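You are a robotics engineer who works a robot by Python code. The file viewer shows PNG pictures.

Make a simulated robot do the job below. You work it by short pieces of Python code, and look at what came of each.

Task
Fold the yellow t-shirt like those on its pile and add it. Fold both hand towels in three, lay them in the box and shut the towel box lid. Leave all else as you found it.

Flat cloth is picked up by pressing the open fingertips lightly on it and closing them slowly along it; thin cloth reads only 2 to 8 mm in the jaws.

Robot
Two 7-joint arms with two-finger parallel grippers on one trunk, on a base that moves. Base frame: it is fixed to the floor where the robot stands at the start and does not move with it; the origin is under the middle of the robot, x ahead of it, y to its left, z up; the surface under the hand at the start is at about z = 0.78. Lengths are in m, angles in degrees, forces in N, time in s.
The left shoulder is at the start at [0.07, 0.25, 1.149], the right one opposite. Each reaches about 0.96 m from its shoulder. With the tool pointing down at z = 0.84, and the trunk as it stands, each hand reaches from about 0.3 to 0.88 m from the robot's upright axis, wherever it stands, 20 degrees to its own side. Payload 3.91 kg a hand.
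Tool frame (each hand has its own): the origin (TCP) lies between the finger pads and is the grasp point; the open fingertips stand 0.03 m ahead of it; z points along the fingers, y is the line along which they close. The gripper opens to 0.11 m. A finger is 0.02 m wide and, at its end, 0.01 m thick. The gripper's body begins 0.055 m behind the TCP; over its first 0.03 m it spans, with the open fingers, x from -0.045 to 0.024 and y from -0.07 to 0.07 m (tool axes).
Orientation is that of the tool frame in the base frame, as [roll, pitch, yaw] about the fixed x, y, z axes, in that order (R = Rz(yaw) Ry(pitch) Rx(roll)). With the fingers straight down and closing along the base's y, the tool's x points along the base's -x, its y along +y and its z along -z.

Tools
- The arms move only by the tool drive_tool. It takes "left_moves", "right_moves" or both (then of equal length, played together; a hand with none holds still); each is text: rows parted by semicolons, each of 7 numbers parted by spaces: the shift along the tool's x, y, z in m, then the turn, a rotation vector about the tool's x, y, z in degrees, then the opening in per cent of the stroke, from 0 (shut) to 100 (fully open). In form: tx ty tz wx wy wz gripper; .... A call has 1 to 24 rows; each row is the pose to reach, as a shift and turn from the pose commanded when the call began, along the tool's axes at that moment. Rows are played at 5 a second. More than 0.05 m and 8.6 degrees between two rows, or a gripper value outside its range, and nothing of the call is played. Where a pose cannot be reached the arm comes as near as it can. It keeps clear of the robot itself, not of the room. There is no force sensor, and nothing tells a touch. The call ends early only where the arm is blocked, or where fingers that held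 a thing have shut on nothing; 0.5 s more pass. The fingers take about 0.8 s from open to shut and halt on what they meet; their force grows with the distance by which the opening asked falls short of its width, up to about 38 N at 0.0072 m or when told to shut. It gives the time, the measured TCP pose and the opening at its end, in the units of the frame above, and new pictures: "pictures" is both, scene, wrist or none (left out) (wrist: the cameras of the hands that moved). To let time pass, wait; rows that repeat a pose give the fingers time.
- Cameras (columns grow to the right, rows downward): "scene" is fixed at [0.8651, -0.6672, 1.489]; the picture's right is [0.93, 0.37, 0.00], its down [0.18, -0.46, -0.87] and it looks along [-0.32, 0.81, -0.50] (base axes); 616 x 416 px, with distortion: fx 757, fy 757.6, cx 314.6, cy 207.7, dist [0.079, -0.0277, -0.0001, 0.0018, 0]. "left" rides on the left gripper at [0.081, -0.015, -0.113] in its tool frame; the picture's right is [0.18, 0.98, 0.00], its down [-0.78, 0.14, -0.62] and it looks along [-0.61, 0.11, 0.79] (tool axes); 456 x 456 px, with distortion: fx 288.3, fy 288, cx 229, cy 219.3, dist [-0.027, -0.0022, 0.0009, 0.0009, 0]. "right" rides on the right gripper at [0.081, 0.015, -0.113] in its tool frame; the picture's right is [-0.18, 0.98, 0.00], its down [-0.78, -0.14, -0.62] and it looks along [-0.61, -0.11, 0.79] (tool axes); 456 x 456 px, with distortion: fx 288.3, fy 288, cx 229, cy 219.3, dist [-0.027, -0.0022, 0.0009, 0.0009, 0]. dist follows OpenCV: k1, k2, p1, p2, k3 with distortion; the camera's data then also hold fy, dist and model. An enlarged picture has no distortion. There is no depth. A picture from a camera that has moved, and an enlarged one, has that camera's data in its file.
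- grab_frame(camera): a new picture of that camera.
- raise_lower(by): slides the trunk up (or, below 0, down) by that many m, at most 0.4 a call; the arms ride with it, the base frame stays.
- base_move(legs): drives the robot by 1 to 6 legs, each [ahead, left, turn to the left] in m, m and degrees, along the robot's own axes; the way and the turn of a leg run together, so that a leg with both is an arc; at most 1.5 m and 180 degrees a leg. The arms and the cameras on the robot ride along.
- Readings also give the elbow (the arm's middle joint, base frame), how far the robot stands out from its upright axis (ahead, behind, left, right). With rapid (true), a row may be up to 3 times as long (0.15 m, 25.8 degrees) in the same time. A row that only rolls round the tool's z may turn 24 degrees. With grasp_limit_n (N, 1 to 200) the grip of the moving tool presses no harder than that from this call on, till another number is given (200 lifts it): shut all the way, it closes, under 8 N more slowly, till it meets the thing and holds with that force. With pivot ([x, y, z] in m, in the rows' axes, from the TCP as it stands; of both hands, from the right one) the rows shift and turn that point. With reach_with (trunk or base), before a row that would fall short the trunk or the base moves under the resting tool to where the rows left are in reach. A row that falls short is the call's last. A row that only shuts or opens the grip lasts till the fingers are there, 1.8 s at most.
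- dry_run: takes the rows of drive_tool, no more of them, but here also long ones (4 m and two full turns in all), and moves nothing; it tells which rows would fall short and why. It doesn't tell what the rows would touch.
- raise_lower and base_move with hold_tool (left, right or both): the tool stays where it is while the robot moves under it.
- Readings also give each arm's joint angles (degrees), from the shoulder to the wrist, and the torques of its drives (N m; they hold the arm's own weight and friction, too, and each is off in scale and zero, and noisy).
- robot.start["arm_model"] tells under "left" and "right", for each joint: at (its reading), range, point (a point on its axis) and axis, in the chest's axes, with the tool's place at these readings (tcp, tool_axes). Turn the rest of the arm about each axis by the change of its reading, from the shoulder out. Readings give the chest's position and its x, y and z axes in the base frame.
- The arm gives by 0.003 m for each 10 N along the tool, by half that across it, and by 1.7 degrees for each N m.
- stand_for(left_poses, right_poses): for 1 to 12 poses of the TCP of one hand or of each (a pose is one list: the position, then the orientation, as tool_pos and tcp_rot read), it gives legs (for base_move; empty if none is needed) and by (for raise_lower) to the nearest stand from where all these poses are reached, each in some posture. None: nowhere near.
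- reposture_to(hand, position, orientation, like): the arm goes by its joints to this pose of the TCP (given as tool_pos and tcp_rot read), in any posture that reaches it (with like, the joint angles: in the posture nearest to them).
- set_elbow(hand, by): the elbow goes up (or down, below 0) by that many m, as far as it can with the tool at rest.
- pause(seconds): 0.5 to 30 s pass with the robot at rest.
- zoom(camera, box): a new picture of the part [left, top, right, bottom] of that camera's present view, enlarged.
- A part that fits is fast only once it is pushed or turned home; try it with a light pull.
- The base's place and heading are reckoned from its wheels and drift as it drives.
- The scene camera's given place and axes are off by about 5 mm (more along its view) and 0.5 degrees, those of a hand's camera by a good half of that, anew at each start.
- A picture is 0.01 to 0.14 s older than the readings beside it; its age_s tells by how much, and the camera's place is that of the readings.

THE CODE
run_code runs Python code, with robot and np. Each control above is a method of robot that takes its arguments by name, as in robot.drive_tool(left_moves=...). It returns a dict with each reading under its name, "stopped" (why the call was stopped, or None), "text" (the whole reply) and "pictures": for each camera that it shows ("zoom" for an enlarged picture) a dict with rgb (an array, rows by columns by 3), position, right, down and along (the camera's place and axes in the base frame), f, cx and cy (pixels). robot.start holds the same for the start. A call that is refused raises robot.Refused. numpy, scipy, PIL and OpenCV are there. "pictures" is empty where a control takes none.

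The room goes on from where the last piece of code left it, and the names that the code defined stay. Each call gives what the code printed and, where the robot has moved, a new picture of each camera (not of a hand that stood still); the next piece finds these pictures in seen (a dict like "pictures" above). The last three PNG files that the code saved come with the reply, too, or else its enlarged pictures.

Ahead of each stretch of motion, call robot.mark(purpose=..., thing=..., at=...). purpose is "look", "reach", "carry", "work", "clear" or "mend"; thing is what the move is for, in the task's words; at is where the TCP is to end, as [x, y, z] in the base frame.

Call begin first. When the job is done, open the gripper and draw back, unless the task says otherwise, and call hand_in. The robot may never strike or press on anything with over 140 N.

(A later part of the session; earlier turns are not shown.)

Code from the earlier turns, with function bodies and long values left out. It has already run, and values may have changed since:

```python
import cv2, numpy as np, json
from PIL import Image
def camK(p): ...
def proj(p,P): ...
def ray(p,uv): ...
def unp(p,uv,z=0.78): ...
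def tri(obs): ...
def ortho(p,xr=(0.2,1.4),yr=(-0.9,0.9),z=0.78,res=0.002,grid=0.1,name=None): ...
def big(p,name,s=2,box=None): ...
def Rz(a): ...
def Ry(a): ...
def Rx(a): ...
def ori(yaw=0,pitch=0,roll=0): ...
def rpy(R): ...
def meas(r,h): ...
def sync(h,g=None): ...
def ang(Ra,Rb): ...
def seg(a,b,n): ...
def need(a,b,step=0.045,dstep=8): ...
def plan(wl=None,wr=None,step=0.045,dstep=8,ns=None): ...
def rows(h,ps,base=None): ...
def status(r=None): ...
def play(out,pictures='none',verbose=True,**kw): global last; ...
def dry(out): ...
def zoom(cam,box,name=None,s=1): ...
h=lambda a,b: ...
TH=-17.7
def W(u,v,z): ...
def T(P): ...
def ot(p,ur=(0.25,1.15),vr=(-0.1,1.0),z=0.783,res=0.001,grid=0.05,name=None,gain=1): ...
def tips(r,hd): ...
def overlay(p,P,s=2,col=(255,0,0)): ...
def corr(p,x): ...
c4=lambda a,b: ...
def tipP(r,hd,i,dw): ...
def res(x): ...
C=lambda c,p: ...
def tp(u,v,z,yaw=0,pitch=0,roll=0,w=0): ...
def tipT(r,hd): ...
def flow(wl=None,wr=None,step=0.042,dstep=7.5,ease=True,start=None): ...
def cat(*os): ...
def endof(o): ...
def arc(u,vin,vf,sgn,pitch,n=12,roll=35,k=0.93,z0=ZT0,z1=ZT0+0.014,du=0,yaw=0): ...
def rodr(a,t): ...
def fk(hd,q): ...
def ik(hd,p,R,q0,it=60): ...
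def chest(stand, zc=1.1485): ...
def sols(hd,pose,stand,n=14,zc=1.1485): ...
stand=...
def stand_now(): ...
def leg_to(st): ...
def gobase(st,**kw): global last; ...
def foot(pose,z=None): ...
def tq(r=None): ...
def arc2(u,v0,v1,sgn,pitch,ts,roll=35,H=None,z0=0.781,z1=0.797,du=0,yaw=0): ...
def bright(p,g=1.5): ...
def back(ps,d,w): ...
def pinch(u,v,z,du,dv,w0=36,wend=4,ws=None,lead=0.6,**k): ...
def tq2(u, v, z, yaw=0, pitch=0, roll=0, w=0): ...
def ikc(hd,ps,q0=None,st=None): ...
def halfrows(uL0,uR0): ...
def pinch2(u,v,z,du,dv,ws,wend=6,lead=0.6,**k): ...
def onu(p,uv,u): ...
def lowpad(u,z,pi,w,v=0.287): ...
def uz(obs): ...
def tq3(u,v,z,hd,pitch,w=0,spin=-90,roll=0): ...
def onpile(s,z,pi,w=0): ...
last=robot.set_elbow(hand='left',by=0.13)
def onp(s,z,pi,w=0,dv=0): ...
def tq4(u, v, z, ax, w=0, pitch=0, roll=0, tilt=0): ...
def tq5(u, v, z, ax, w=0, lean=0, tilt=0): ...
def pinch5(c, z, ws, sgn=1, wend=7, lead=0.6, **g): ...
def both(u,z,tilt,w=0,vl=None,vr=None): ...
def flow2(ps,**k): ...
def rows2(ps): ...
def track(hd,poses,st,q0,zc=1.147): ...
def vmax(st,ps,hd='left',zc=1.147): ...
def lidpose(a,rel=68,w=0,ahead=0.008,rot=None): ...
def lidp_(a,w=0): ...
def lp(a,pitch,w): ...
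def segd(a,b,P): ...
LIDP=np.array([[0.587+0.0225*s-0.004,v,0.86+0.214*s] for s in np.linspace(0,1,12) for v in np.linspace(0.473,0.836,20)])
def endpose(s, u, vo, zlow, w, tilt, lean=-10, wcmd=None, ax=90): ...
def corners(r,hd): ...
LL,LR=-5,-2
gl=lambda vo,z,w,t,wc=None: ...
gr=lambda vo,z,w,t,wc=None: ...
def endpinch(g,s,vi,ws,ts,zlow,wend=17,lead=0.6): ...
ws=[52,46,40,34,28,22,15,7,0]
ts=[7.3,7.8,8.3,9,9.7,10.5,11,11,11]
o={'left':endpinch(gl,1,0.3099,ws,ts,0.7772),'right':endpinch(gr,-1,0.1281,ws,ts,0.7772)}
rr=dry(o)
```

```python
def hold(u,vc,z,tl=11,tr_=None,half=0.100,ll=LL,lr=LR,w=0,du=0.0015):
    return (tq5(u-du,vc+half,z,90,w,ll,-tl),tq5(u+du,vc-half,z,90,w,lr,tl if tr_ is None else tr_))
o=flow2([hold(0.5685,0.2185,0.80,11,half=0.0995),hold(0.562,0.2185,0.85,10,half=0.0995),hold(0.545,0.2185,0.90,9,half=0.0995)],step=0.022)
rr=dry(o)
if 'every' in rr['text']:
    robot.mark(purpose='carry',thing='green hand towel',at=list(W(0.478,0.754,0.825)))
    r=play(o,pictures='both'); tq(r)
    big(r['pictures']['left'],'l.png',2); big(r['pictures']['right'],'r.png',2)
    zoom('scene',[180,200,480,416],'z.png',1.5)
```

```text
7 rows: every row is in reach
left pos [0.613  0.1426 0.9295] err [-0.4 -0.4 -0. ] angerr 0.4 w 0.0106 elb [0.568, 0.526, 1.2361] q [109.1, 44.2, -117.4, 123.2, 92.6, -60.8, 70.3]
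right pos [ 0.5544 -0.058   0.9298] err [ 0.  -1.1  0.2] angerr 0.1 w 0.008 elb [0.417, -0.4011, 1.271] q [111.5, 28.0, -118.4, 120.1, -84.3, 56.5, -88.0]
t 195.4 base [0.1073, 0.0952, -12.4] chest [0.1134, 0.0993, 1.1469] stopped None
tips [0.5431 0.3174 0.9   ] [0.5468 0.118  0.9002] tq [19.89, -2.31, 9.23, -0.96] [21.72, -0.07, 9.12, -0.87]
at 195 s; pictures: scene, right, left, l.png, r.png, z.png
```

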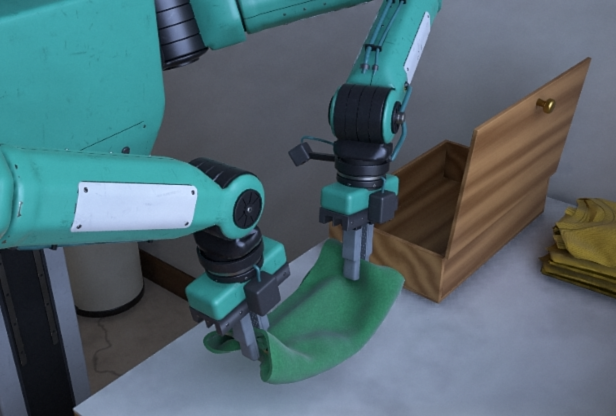

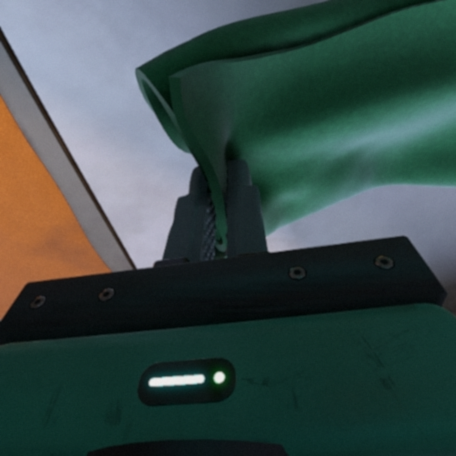

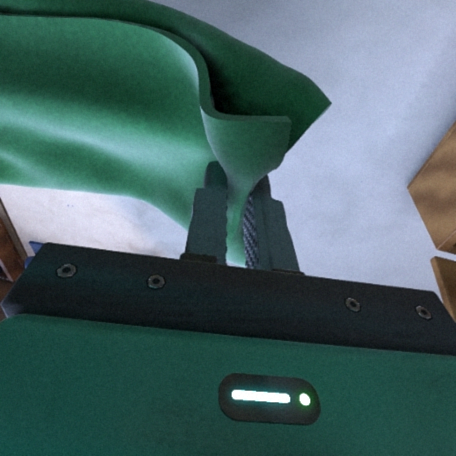

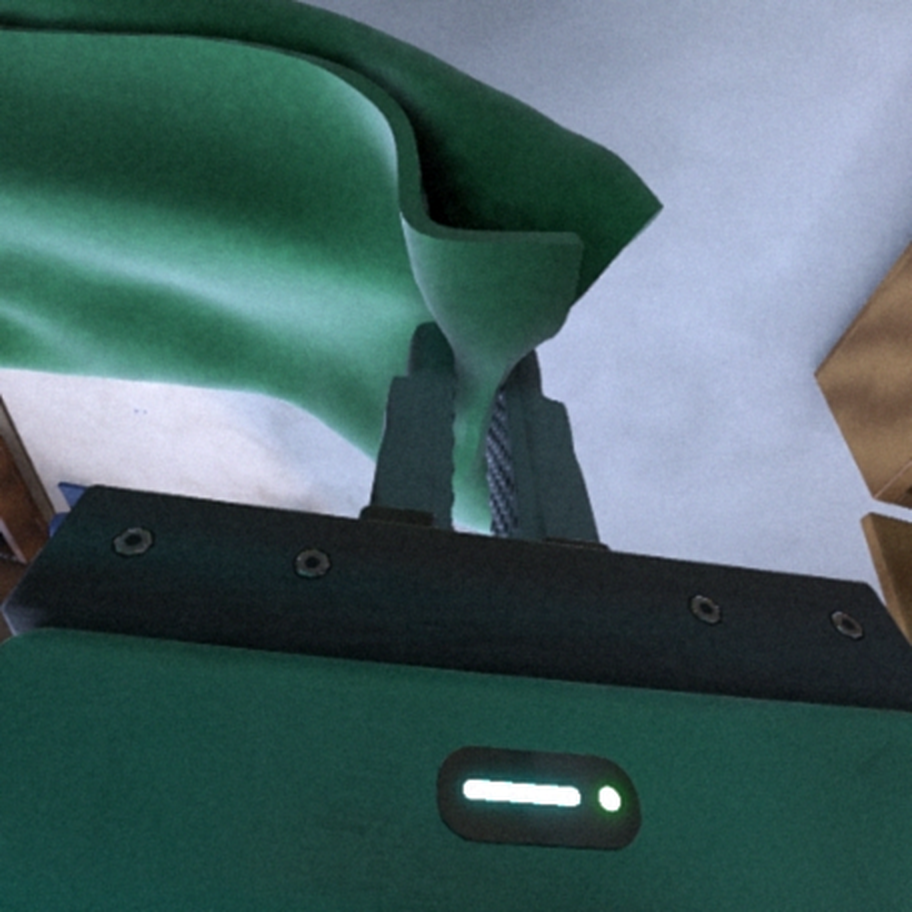

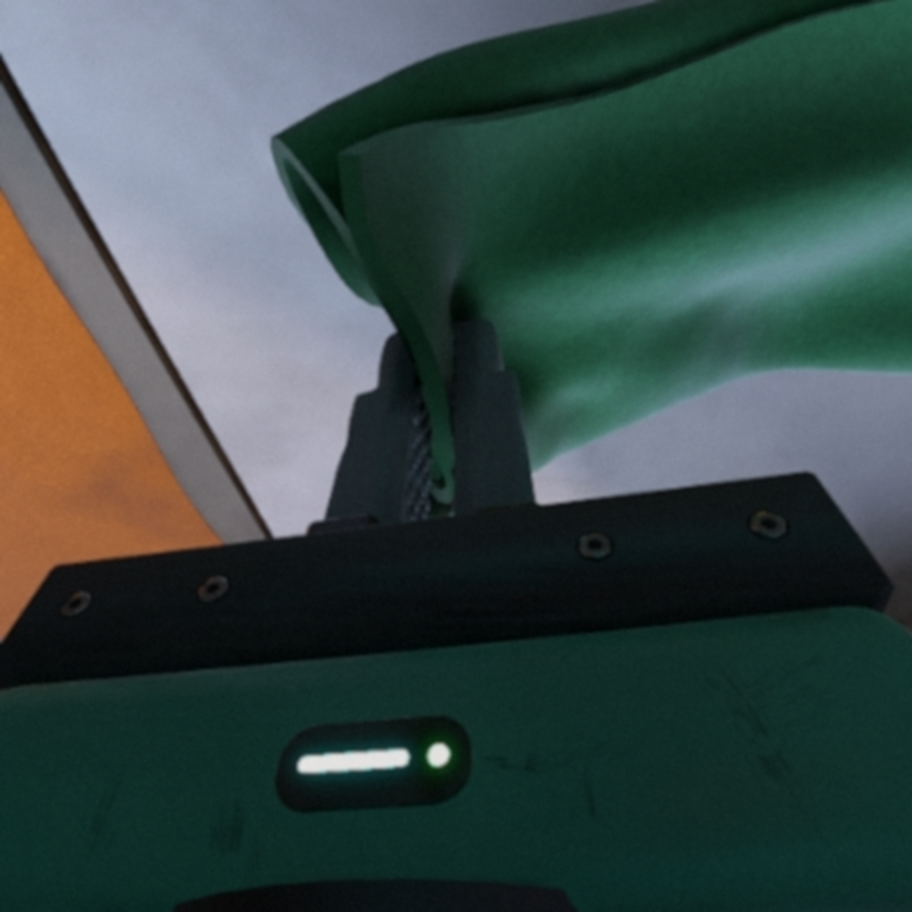

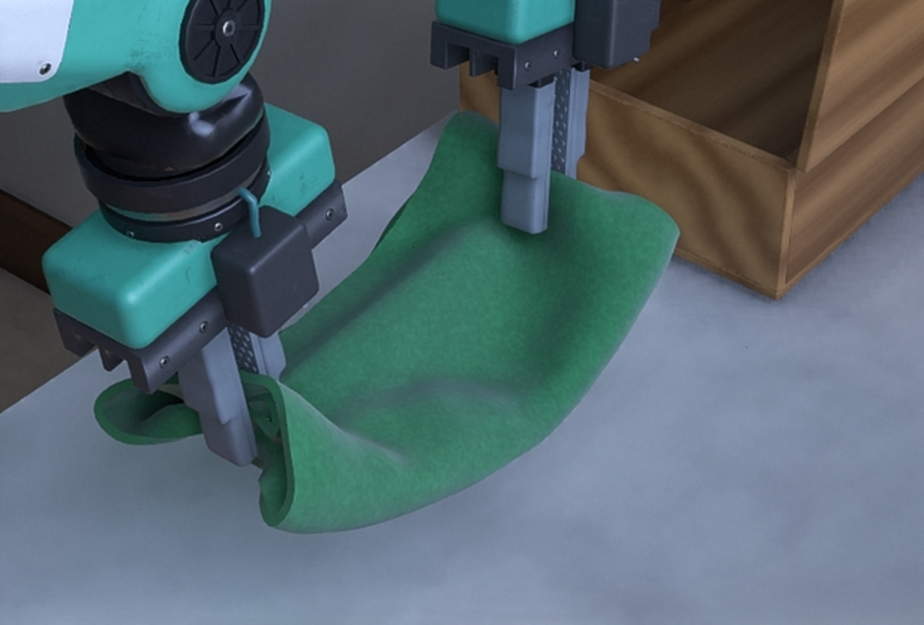

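```python
def ride(ps,st0,st1):
    # pose after the base goes from st0 to st1 with the arms riding
    a=st1[2]-st0[2]; o0=W(st0[0],st0[1],0); o1=W(st1[0],st1[1],0)
    return [o1+Rz(a)@(ps[0]-o0),Rz(a)@ps[1],ps[2]]
st0=stand_now()
pre=hold(0.515,0.2185,0.955,7,half=0.101)
q0={hd:track(hd,[pre[i]],st0,last[hd+'_joint angles'])[0][0] for i,hd in enumerate(('left','right'))}
for st in [(0.07,0.14,22),(0.073,0.123,22),(0.073,0.123,25),(0.073,0.123,28),(0.07,0.17,22),(0.07,0.2,18)]:
    st=np.array(st); a=[ride(p,st0,st) for p in pre]
    way=[hold(0.478,0.55,0.96,4,half=0.101,ll=-8,lr=-8),hold(0.478,0.654,0.94,2,half=0.101,ll=-8,lr=-8),hold(0.478,0.654,0.797,0,half=0.102,ll=-5,lr=-5),hold(0.478,0.654,0.797,0,half=0.125,ll=-5,lr=-5)]
    print(st,[T(p[0]).round(3) for p in a])
    for i,hd in enumerate(('left','right')):
        tr=track(hd,[a[i]]+[w[i] for w in way],st,q0[hd])
        for k in (0,2,3,4):
            q,e,el,wr=tr[k]; print('  ',hd,q.round(0),round(float(e),4),el.round(3),round(segd(el,wr,LIDP),3), vmax(st,([a[i]]+[w[i] for w in way])[k]) if hd=='left' else '')
print([ (j['range']) for j in robot.start['arm_model']['right']['joints']] if 'joints' in robot.start['arm_model']['right'] else robot.start['arm_model']['right'])
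print(last['stands out'])
```

```text
[ 0.07  0.14 22.  ] [array([0.432, 0.457, 0.985]), array([0.496, 0.258, 0.985])]
   left [ 115.   46. -115.  128.   98.  -67.   71.] 0.0 [0.182 0.752 1.266] 0.219 0.77
   left [ 112.   63. -119.   96.  100.  -73.    7.] 0.0 [0.081 0.789 1.214] 0.18 0.796
   left [ 100.   58. -124.   92.   94.  -59.    9.] 0.0 [0.124 0.787 1.175] 0.141 0.792
   left [  99.   59. -124.   88.   96.  -60.    5.] 0.0 [0.122 0.788 1.173] 0.141 0.792
   right [ 117.   27. -114.  123.  -78.   61.  -86.] 0.0 [ 0.596 -0.098  1.306] 0.281 
   right [ 109.  -18. -112.   71.  -71.   72.  -75.] 0.0 [0.508 0.195 1.264] 0.178 
   right [  93.  -20. -117.   64.  -80.   68.  -76.] 0.0001 [0.514 0.214 1.158] 0.129 
   right [  94.  -17. -117.   70.  -81.   66.  -73.] 0.0 [0.529 0.198 1.167] 0.128 
[ 0.073  0.123 22.   ] [array([0.435, 0.44 , 0.985]), array([0.499, 0.241, 0.985])]
   left [ 115.   46. -115.  128.   98.  -67.   71.] 0.0 [0.185 0.735 1.266] 0.217 0.753
   left [ 112.   64. -119.   94.  101.  -73.    4.] 0.0 [0.08  0.773 1.212] 0.18 0.779
   left [  99.   59. -124.   90.   95.  -59.    6.] 0.0 [0.122 0.771 1.174] 0.141 0.775
   left [  99.   59. -123.   86.   97.  -60.    2.] 0.0 [0.121 0.772 1.172] 0.141 0.775
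   right [ 117.   27. -114.  123.  -78.   61.  -86.] 0.0 [ 0.599 -0.115  1.306] 0.294 
   right [ 108.  -20. -111.   67.  -72.   73.  -76.] 0.0001 [0.502 0.191 1.254] 0.178 
   right [  84.  -20. -106.   60.  -92.   77.  -77.] 0.0 [0.514 0.197 1.108] 0.128 
   right [  85.  -16. -106.   66.  -93.   76.  -74.] 0.0 [0.532 0.178 1.112] 0.127 
[ 0.073  0.123 25.   ] [array([0.418, 0.459, 0.985]), array([0.492, 0.263, 0.985])]
   left [ 115.   46. -115.  128.   98.  -67.   71.] 0.0 [0.153 0.74  1.266] 0.233 0.758
   left [ 110.   59. -117.   92.  102.  -72.    4.] 0.0 [0.08  0.769 1.217] 0.18 0.776
   left [  98.   54. -122.   87.   96.  -60.    5.] 0.0 [0.122 0.767 1.173] 0.141 0.771
   left [  97.   54. -122.   84.   98.  -60.    1.] 0.0 [0.12  0.767 1.17 ] 0.141 0.771
   right [ 117.   27. -114.  123.  -78.   61.  -86.] 0.0 [ 0.61  -0.087  1.306] 0.277 
   right [ 109.  -17. -112.   70.  -71.   72.  -74.] 0.0 [0.513 0.196 1.263] 0.177 
   right [  95.  -20. -120.   63.  -75.   65.  -76.] 0.0 [0.513 0.219 1.17 ] 0.129 
   right [  97.  -17. -121.   69.  -76.   64.  -73.] 0.0 [0.527 0.204 1.182] 0.129 
[ 0.073  0.123 28.   ] [array([0.4  , 0.476, 0.985]), array([0.485, 0.285, 0.985])]
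   left [ 115.   46. -115.  128.   98.  -67.   71.] 0.0 [0.121 0.744 1.266] 0.25 0.762
   left [ 109.   54. -116.   89.  103.  -72.    3.] 0.0 [0.081 0.764 1.22 ] 0.18 0.772
   left [  97.   50. -121.   85.   97.  -60.    5.] 0.0 [0.12  0.762 1.17 ] 0.141 0.766
   left [  96.   50. -120.   81.   99.  -60.    0.] 0.0 [0.119 0.762 1.167] 0.141 0.766
   right [ 117.   27. -114.  123.  -78.   61.  -86.] 0.0 [ 0.621 -0.058  1.306] 0.262 
   right [ 109.  -13. -113.   73.  -71.   72.  -72.] 0.0 [0.526 0.2   1.268] 0.176 
   right [  96.  -16. -121.   67.  -75.   64.  -73.] 0.0 [0.526 0.225 1.178] 0.125 
   right [  98.  -14. -122.   73.  -76.   63.  -70.] 0.0 [0.539 0.211 1.189] 0.126 
[ 0.07  0.17 22.  ] [array([0.432, 0.487, 0.985]), array([0.496, 0.288, 0.985])]
   left [ 115.   46. -115.  128.   98.  -67.   71.] 0.0 [0.182 0.782 1.266] 0.22 0.8
   left [ 113.   63. -119.  100.   99.  -72.   12.] 0.0 [0.084 0.818 1.217] 0.18 0.825
   left [ 100.   58. -124.   96.   92.  -59.   14.] 0.0 [0.129 0.816 1.178] 0.141 0.821
   left [ 100.   58. -124.   93.   94.  -59.   10.] 0.0 [0.125 0.817 1.176] 0.141 0.821
   right [ 117.   27. -114.  123.  -78.   61.  -86.] 0.0 [ 0.596 -0.068  1.306] 0.256 
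   right [ 111.  -14. -112.   78.  -72.   70.  -72.] 0.0 [0.523 0.202 1.276] 0.177 
   right [  97.  -17. -121.   72.  -77.   63.  -73.] 0.0 [0.525 0.229 1.186] 0.126 
   right [  99.  -15. -121.   78.  -78.   61.  -70.] 0.0 [0.537 0.214 1.197] 0.126 
[ 0.07  0.2  18.  ] [array([0.453, 0.491, 0.985]), array([0.503, 0.288, 0.985])]
   left [ 115.   46. -115.  128.   98.  -67.   71.] 0.0 [0.225 0.803 1.266] 0.2 0.82
   left [ 115.   69. -120.  107.   97.  -73.   17.] 0.0 [0.09  0.852 1.21 ] 0.18 0.857
   left [ 102.   63. -127.  102.   88.  -59.   21.] 0.0 [0.138 0.849 1.179] 0.141 0.854
   left [ 102.   64. -127.  100.   90.  -59.   17.] 0.0 [0.132 0.85  1.178] 0.141 0.855
   right [ 117.   27. -114.  123.  -78.   61.  -86.] 0.0 [ 0.578 -0.074  1.306] 0.253 
   right [ 111.  -14. -111.   81.  -73.   69.  -72.] 0.0 [0.52  0.203 1.281] 0.177 
   right [  98.  -18. -121.   75.  -77.   62.  -73.] 0.0 [0.524 0.232 1.192] 0.126 
   right [ 100.  -16. -121.   81.  -78.   61.  -70.] 0.0 [0.534 0.217 1.202] 0.127 
{'at': [100.11, 17.29, -85.69, 89.67, -80.19, 97.59, -106.61], 'range': [[-66.0, 170.0], [-23.0, 147.0], [-147.0, 147.0], [2.0, 144.0], [-164.0, 164.0], [-115.0, 115.0], [-172.0, 172.0]], 'point': [[0.0658, -0.1762, 0.0003], [0.0658, -0.2518, 0.0002], [0.1785, -0.2875, 0.0206], [0.4471, -0.3517, 0.071], [0.4994, -0.2453, 0.0897], [0.5708, -0.0062, 0.1223], [0.5708, -0.0064, 0.0673]], 'axis': [[0.0, -1.0, -0.0016], [0.1791, 0.0015, -0.9838], [0.9394, -0.2974, 0.1705], [-0.2005, -0.0733, 0.9769], [0.2835, 0.9502, 0.1295], [-0.9582, 0.286, -0.0009], [0.0, -0.0028, -1.0]], 'slides': [False, False, False, False, False, False, False], 'tcp': [0.5708, -0.0067, -0.0677], 'tool_axes': [[-1.0, 0.0002, 0.0], [0.0002, 1.0, -0.0028], [0.0, -0.0028, -1.0]]}
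[0.53, 0.29, 0.6, 0.5]
at 195 s; pictures: none, as the robot has not moved
```

```python
pics={}
for k,v in list(globals().items()):
    if isinstance(v,dict) and 'rgb' in v: pics[k]=v
    elif isinstance(v,dict) and 'pictures' in v and isinstance(v['pictures'],dict):
        for c,p in v['pictures'].items(): pics[k+'.'+c]=p
    elif isinstance(v,dict) and v and all(isinstance(x,dict) and 'rgb' in x for x in v.values()):
        for c,p in v.items(): pics[k+'.'+str(c)]=p
for c,p in robot.start['pictures'].items(): pics['start.'+c]=p
for k,p in pics.items(): print(k,T(p['position']).round(2),(np.array(p['along'])@Rz(TH)).round(2),p['rgb'].shape[:2])
print(robot.start['stands out'])
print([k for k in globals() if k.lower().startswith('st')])
import glob,os
print(sorted(glob.glob('*.png'),key=os.path.getmtime))
```

```text
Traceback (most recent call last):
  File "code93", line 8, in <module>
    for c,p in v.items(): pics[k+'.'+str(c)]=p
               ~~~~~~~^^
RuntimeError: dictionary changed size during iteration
at 195 s; pictures: none, as the robot has not moved
```

```python
del pics
def allpics():
    P={}
    for k,v in list(globals().items()):
        if k in ('v','p','P'): continue
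        if isinstance(v,dict) and 'rgb' in v: P[k]=v
        elif isinstance(v,dict) and 'pictures' in v and isinstance(v['pictures'],dict):
            for c,p in v['pictures'].items(): P[k+'.'+c]=p
        elif isinstance(v,dict) and v and all(isinstance(x,dict) and 'rgb' in x for x in v.values()):
            for c,p in list(v.items()): P[k+'.'+str(c)]=p
    for c,p in robot.start['pictures'].items(): P['start.'+c]=p
    return list(P.items())
AP=allpics()
for k,p in AP: print(k,T(p['position']).round(2),(np.array(p['along'])@Rz(TH)).round(2),p['rgb'].shape[:2])
print(robot.start['stands out'])
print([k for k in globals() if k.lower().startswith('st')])
```

```text
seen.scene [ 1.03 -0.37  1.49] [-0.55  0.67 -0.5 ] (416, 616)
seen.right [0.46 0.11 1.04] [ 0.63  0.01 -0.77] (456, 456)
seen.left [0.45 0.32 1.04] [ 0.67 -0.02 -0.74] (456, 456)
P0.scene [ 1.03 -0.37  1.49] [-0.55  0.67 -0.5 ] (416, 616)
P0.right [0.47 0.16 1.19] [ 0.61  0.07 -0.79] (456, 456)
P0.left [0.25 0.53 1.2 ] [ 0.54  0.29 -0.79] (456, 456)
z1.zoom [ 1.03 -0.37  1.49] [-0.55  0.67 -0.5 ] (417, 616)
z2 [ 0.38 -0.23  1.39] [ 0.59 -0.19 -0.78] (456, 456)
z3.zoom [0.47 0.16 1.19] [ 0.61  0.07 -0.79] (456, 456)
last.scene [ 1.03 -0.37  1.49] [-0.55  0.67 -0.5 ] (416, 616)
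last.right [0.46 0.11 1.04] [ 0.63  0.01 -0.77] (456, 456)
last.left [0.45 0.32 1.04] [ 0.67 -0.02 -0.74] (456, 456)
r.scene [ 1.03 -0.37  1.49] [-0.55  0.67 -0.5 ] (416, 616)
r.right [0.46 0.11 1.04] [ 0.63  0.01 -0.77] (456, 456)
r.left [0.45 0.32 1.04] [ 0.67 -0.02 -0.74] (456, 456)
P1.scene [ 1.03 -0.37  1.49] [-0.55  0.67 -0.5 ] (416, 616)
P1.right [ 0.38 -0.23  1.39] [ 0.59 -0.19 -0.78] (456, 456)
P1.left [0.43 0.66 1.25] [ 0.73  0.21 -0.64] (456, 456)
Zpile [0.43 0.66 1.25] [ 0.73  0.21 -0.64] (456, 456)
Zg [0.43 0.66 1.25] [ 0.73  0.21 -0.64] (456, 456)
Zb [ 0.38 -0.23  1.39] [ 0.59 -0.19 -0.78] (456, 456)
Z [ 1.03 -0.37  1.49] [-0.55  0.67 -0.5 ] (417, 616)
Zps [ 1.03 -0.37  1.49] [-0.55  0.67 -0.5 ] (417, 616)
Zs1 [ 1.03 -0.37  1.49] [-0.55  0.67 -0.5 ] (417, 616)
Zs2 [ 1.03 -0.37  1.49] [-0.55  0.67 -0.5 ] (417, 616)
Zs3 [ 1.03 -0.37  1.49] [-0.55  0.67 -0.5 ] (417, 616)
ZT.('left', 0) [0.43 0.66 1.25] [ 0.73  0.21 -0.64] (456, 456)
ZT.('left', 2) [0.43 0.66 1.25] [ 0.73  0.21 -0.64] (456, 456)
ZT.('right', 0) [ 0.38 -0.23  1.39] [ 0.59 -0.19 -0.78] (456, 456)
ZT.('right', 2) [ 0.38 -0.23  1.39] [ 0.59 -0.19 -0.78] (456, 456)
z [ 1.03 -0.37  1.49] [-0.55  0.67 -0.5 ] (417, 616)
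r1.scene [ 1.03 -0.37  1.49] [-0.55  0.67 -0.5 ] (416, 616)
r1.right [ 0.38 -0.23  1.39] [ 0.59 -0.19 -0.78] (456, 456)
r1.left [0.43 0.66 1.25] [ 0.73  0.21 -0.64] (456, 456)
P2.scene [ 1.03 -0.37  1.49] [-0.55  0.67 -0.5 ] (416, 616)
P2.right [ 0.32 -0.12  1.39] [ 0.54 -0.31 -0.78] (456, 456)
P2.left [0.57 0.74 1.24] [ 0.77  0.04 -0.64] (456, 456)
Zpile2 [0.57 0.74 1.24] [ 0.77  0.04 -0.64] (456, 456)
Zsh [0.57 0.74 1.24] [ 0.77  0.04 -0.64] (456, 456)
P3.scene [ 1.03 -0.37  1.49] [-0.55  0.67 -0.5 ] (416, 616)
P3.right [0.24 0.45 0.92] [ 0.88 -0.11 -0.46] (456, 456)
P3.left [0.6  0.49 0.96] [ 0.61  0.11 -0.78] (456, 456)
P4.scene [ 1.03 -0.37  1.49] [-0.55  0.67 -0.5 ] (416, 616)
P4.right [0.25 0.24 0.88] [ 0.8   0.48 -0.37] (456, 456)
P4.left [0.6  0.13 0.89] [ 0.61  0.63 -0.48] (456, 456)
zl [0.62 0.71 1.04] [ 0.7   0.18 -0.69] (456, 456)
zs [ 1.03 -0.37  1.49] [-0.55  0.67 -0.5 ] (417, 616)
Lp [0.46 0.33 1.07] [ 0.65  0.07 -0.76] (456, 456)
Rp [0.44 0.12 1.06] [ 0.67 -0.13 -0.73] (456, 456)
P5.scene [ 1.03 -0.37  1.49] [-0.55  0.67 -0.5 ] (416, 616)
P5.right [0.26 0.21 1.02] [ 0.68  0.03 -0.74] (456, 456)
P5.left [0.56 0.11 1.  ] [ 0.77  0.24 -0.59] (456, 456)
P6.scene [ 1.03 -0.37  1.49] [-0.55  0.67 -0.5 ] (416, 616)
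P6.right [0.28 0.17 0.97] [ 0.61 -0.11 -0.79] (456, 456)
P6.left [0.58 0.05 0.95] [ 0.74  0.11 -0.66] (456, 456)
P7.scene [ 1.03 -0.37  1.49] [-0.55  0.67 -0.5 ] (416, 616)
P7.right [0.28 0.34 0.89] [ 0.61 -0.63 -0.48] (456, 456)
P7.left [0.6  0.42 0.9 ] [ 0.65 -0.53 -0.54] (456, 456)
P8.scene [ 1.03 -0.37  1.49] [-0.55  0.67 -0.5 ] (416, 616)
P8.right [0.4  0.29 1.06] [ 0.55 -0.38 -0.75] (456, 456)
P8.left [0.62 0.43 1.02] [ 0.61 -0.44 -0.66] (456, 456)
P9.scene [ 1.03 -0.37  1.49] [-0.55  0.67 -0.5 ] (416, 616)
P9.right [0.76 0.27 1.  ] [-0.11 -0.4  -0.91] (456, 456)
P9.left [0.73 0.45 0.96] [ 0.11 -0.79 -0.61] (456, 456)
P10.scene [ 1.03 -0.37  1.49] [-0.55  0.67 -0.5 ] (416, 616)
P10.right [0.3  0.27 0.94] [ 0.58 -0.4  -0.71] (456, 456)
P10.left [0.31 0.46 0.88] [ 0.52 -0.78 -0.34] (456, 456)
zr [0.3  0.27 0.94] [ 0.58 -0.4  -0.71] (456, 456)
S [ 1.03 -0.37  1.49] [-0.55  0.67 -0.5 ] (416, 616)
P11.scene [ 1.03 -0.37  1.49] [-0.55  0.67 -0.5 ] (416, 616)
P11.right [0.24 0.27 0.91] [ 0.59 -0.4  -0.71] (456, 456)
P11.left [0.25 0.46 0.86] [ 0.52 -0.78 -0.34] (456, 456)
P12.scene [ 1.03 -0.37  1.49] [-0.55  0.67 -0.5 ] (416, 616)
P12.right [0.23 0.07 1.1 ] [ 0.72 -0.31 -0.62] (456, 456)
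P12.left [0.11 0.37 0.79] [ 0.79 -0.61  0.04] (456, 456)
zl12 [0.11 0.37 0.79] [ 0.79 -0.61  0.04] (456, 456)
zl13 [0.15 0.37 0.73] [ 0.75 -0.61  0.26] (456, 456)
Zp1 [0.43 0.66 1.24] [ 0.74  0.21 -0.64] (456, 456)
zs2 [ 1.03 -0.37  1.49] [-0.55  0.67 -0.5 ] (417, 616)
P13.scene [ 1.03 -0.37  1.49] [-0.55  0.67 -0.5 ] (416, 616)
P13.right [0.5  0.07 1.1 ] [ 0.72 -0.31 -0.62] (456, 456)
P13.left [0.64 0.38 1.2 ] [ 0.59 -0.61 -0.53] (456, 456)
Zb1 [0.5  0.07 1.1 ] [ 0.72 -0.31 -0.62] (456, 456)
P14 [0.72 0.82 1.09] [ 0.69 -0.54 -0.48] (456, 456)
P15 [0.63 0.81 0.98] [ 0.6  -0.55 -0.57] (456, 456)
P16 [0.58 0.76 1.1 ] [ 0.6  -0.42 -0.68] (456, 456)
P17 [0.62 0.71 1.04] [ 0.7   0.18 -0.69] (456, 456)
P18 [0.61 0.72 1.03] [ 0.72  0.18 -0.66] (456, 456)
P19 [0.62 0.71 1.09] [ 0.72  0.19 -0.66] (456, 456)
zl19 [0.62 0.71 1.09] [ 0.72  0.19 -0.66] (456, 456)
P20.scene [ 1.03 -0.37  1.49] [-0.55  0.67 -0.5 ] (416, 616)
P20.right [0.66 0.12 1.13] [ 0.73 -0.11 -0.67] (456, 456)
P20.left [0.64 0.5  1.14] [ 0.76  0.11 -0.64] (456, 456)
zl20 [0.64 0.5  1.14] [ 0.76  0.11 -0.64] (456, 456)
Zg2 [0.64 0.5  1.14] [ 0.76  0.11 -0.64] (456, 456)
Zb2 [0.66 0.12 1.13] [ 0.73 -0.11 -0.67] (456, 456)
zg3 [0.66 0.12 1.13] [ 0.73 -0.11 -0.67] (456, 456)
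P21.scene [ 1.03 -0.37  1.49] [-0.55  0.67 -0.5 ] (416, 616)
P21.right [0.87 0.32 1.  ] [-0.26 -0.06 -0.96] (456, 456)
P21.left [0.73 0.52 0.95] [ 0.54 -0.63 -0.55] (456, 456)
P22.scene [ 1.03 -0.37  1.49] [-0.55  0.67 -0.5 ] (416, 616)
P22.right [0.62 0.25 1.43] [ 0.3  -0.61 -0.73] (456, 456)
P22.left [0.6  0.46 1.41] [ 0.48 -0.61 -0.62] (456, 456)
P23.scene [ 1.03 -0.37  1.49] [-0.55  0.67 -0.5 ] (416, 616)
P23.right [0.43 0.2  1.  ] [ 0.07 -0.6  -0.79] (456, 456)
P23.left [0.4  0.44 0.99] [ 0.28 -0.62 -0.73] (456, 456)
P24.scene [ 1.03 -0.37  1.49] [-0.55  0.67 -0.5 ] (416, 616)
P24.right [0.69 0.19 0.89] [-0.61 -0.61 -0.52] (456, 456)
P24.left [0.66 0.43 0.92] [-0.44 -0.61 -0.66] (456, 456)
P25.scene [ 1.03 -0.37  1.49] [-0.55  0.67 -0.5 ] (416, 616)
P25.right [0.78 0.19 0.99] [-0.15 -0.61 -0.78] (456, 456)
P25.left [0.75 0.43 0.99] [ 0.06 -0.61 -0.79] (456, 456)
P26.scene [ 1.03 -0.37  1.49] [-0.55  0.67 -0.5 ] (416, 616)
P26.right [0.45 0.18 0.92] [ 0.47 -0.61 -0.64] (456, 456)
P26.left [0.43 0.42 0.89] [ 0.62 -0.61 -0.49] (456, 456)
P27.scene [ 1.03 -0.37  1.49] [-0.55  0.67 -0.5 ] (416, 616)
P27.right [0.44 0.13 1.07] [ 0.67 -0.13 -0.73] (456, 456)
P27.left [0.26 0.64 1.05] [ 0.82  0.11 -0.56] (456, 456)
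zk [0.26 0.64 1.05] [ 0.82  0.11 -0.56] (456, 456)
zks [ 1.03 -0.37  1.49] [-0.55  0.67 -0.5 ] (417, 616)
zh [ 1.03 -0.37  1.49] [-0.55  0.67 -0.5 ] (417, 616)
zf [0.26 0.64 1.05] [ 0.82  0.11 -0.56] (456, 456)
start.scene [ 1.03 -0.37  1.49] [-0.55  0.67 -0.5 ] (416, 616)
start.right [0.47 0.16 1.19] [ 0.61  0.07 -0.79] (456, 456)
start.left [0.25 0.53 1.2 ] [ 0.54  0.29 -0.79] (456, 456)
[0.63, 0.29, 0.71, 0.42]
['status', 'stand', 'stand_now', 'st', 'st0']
at 195 s; pictures: none, as the robot has not moved
```

```python
A=dict(AP)
def br(p,g=1.8): return (255*(p['rgb']/255.)**(1/g)).astype(np.uint8)
Image.fromarray(np.hstack([br(A['P1.right']),br(A['P2.right']),br(A['P12.left'])])).save('a.png')
Image.fromarray(np.hstack([br(A['P0.left']),br(A['P6.right']),br(A['P11.left'])])).save('b.png')
Image.fromarray(np.hstack([br(A['P0.scene']),br(A['P3.scene'])])).save('c.png')
print(stand)
```

```text
(0.05, 0.2, 0)
at 195 s; pictures: a.png, b.png, c.png
```

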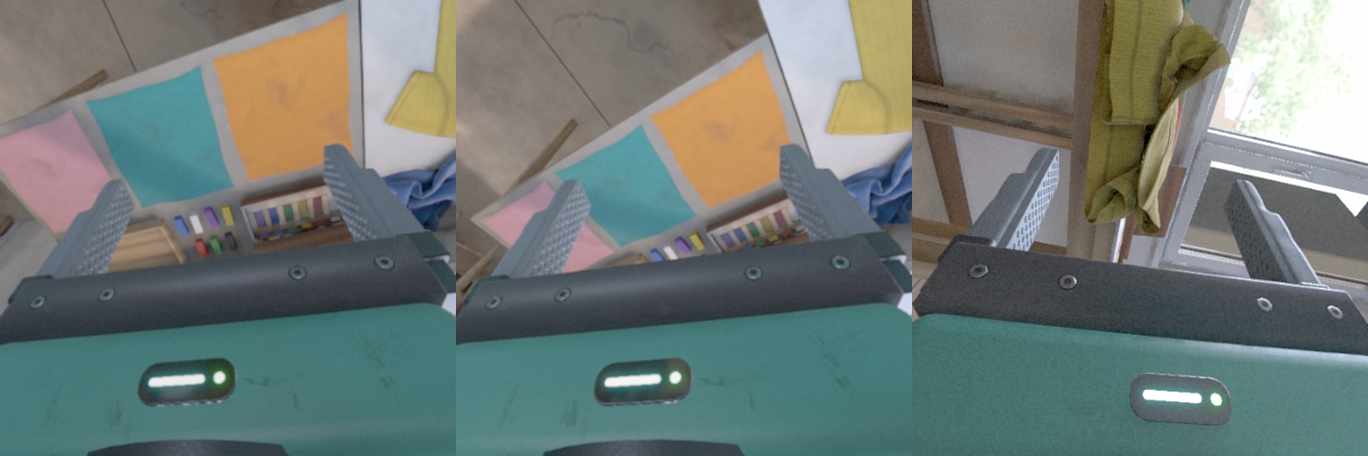

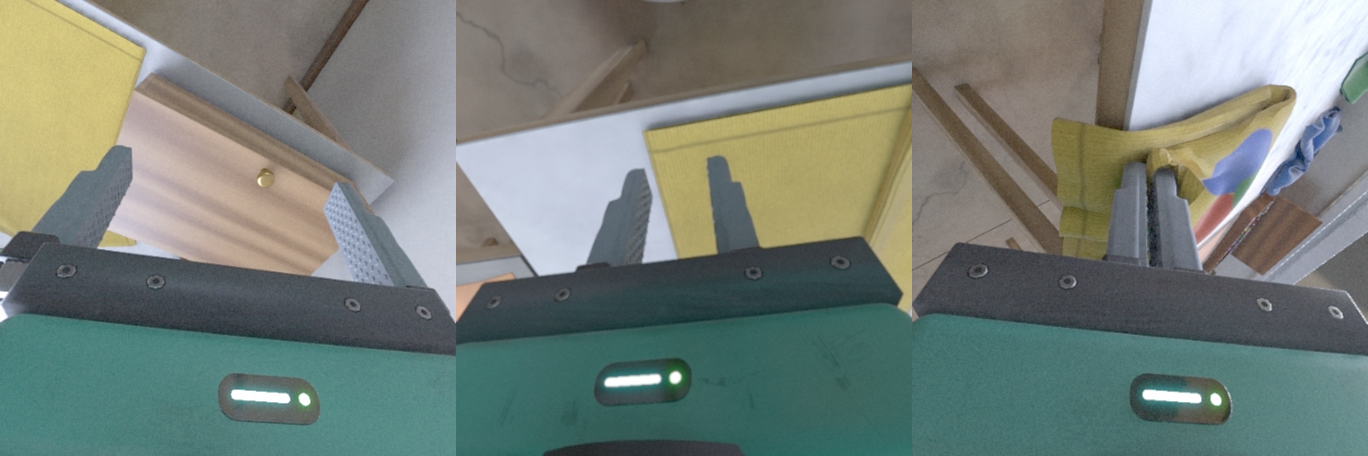

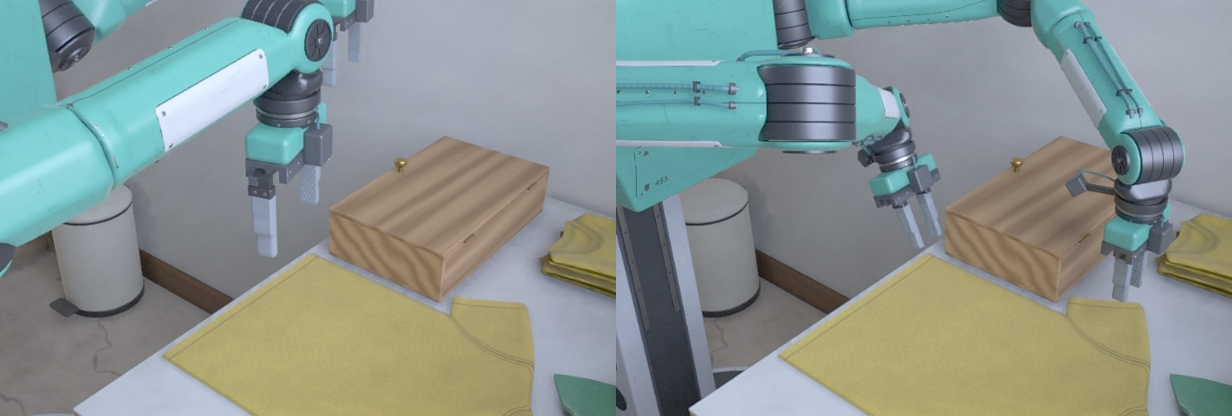

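```python
o=flow2([hold(0.515,0.2185,0.955,7,half=0.101)],step=0.035)
r=play(o)
last=robot.base_move(legs=[[0,0,22]]); 
print(last['text'][:300])
st1=stand_now(); print(st1)
for hd in ('left','right'): sync(hd,0)
status(); tq()
S=last['pictures']['scene']
Lp=robot.grab_frame(camera='left')['pictures']['left']; Rp=robot.grab_frame(camera='right')['pictures']['right']
big(S,'s.png',2); big(Lp,'l.png',2)
```

```text
left pos [0.5852 0.1519 0.9846] err [ 0.2 -0.6 -0.1] angerr 0.4 w 0.0106 elb [0.5522, 0.5391, 1.264] q [115.1, 45.9, -114.0, 128.2, 97.9, -67.0, 72.7]
right pos [ 0.5259 -0.0491  0.9845] err [ 0.2 -0.8 -0.3] angerr 0.2 w 0.008 elb [0.4009, -0.3981, 1.308] q [117.6, 28.2, -114.8, 124.3, -78.0, 61.0, -85.7]
t 196.5 base [0.1073, 0.0952, -12.4] chest [0.1131, 0.0996, 1.1476] stopped None
clock: 198.4
left_tool_pos: [0.5309, 0.3252, 0.9845]
left_tcp_rot: [-172.8, 4.8, -176.0]
left_gripper_width: 0.0103
left_joint angles: [115.2, 45.8, -114.0, 128.2, 97.8, -67.1, 72.6]
left_joint torques: [17.51, -2.74, 8.0, -2.11, -0.03, -0.31, 0.13]
left_elbow: [0.357, 0.672, 1.2651]
right_tool_pos:
[ 0.0746  0.1289 26.9   ]
left pos [0.5309 0.3252 0.9845] err [0. 0. 0.] angerr 0.0 w 0.0103 elb [0.357, 0.672, 1.2651] q [115.2, 45.8, -114.0, 128.2, 97.8, -67.1, 72.6]
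right pos [0.5508 0.1166 0.9846] err [0. 0. 0.] angerr 0.0 w 0.008 elb [0.566, -0.2541, 1.3079] q [117.6, 28.2, -114.8, 124.4, -78.1, 61.0, -85.3]
t 198.4 base [0.1103, 0.1001, 9.2] chest [0.1128, 0.1013, 1.1478] stopped None
tips [0.4106 0.4686 0.9548] [0.4889 0.2824 0.9549] tq [17.51, -2.74, 8.0, -2.11] [20.69, -0.56, 8.42, -1.67]
at 198 s; pictures: scene, right, left, s.png, l.png
```

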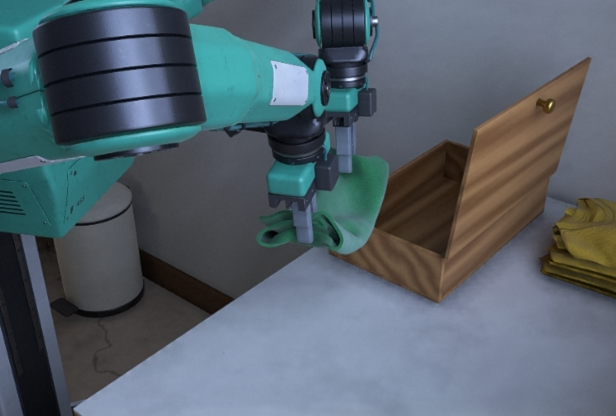

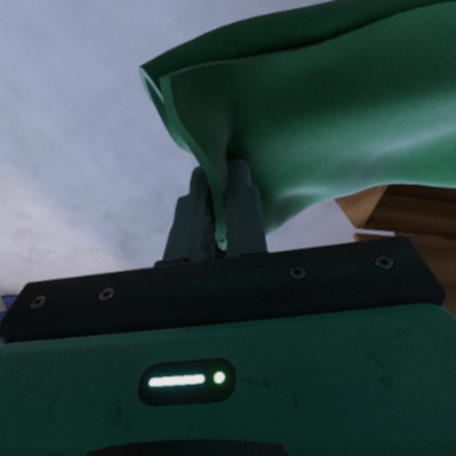

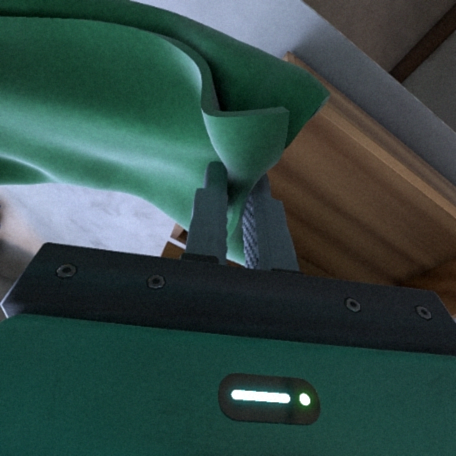

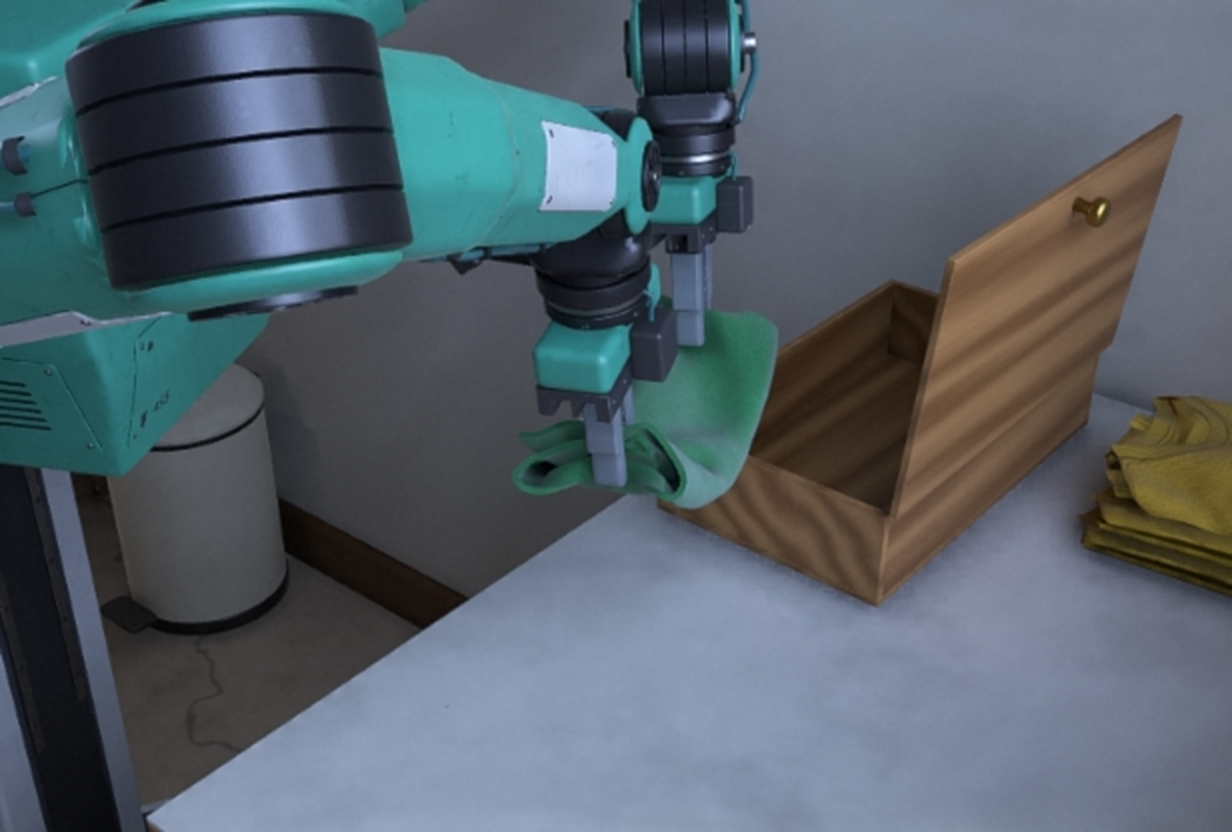

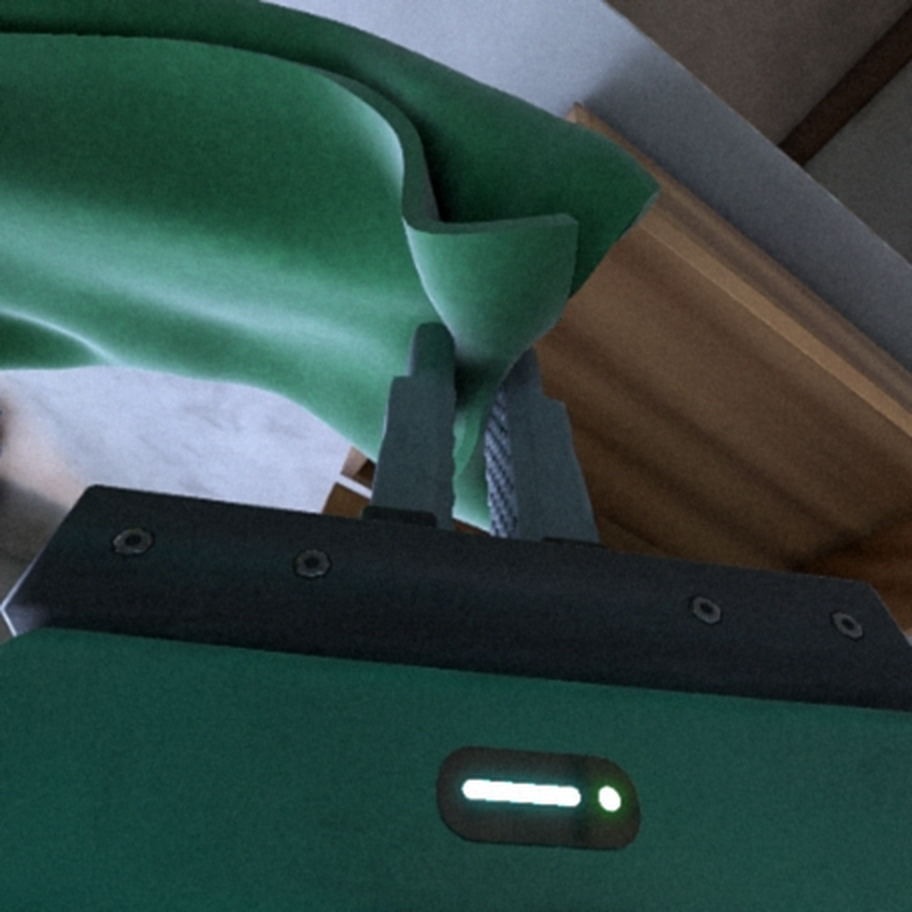

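```python
BX=np.array([W(u,v,z) for z in (0.86,0.785) for u,v in ((0.371,0.473),(0.586,0.473),(0.586,0.836),(0.371,0.836))])
Image.fromarray(np.hstack([overlay(C('left',Lp),BX),overlay(C('right',Rp),BX)])).save('a.png')
print(T(unp(C('left',Lp),h(578,103),0.86)))
def hold2(u,vc,z,yaw=0,tl=7,half=0.101,ll=-5,lr=-2,w=0,du=0.0015):
    d=Rz(yaw)@np.array([-du,half,0])
    return (tq5(u+d[0],vc+d[1],z,90+yaw,w,ll,-tl),tq5(u-d[0],vc-d[1],z,90+yaw,w,lr,tl))
way=[hold2(0.455,0.48,0.96,12,6),hold2(0.468,0.59,0.955,3,4,ll=-6,lr=-4),hold2(0.476,0.650,0.925,0,3,ll=-6,lr=-5)]
oc=flow2(way,step=0.038)
o2=cat(oc,flow2([hold2(0.478,0.654,0.80,0,1,ll=-5,lr=-5)],start=endof(oc)))
rr=dry(o2)
for hd in ('left','right'):
    for ps,(q,e,el,wr) in list(zip(o2[hd],track(hd,o2[hd],stand_now(),last[hd+'_joint angles'])))[::2]: print(hd,T(ps[0]+0.03*ps[1][:,2]).round(3),q.round(0),np.round(e,4),el.round(3),round(segd(el,wr,LIDP),3))
```

```text
[0.3584 0.4654 0.86  ]
13 rows: every row is in reach
left [0.414 0.487 0.956] [ 115.   48. -115.  126.   99.  -68.   67.] 0.0 [0.125 0.753 1.26 ] 0.24
left [0.428 0.559 0.96 ] [ 114.   54. -115.  119.  101.  -71.   47.] 0.0 [0.091 0.764 1.246] 0.227
left [0.446 0.632 0.959] [ 113.   56. -116.  109.  102.  -73.   30.] 0.0 [0.077 0.769 1.235] 0.21
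left [0.464 0.704 0.952] [ 111.   56. -116.   98.  103.  -74.   13.] 0.0 [0.078 0.771 1.226] 0.191
left [0.474 0.751 0.925] [ 107.   55. -116.   90.  103.  -72.    4.] 0.0 [0.088 0.772 1.213] 0.169
left [0.476 0.753 0.862] [ 102.   54. -118.   89.  100.  -66.    4.] 0.0 [0.101 0.772 1.193] 0.151
left [0.476 0.755 0.8  ] [  97.   52. -120.   87.   97.  -61.    5.] 0.0 [0.119 0.77  1.17 ] 0.142
right [0.486 0.298 0.956] [ 117.   25. -114.  122.  -77.   61.  -84.] 0.0 [ 0.617 -0.05   1.308] 0.255
right [0.479 0.364 0.96 ] [ 116.   15. -112.  112.  -74.   62.  -77.] 0.0 [0.606 0.018 1.312] 0.213
right [0.475 0.432 0.959] [ 115.    5. -112.  101.  -72.   64.  -73.] 0.0 [0.586 0.085 1.308] 0.184
right [0.475 0.502 0.952] [ 112.   -5. -112.   86.  -70.   67.  -71.] 0.0 [0.557 0.15  1.292] 0.175
right [0.478 0.549 0.925] [ 108.  -12. -113.   75.  -70.   69.  -73.] 0.0 [0.534 0.194 1.262] 0.162
right [0.478 0.551 0.862] [ 103.  -14. -117.   72.  -73.   65.  -72.] 0.0 [0.533 0.21  1.225] 0.136
right [0.48  0.553 0.8  ] [  97.  -17. -121.   68.  -75.   63.  -73.] 0.0 [0.527 0.224 1.184] 0.126
at 198 s; pictures: scene, a.png
```

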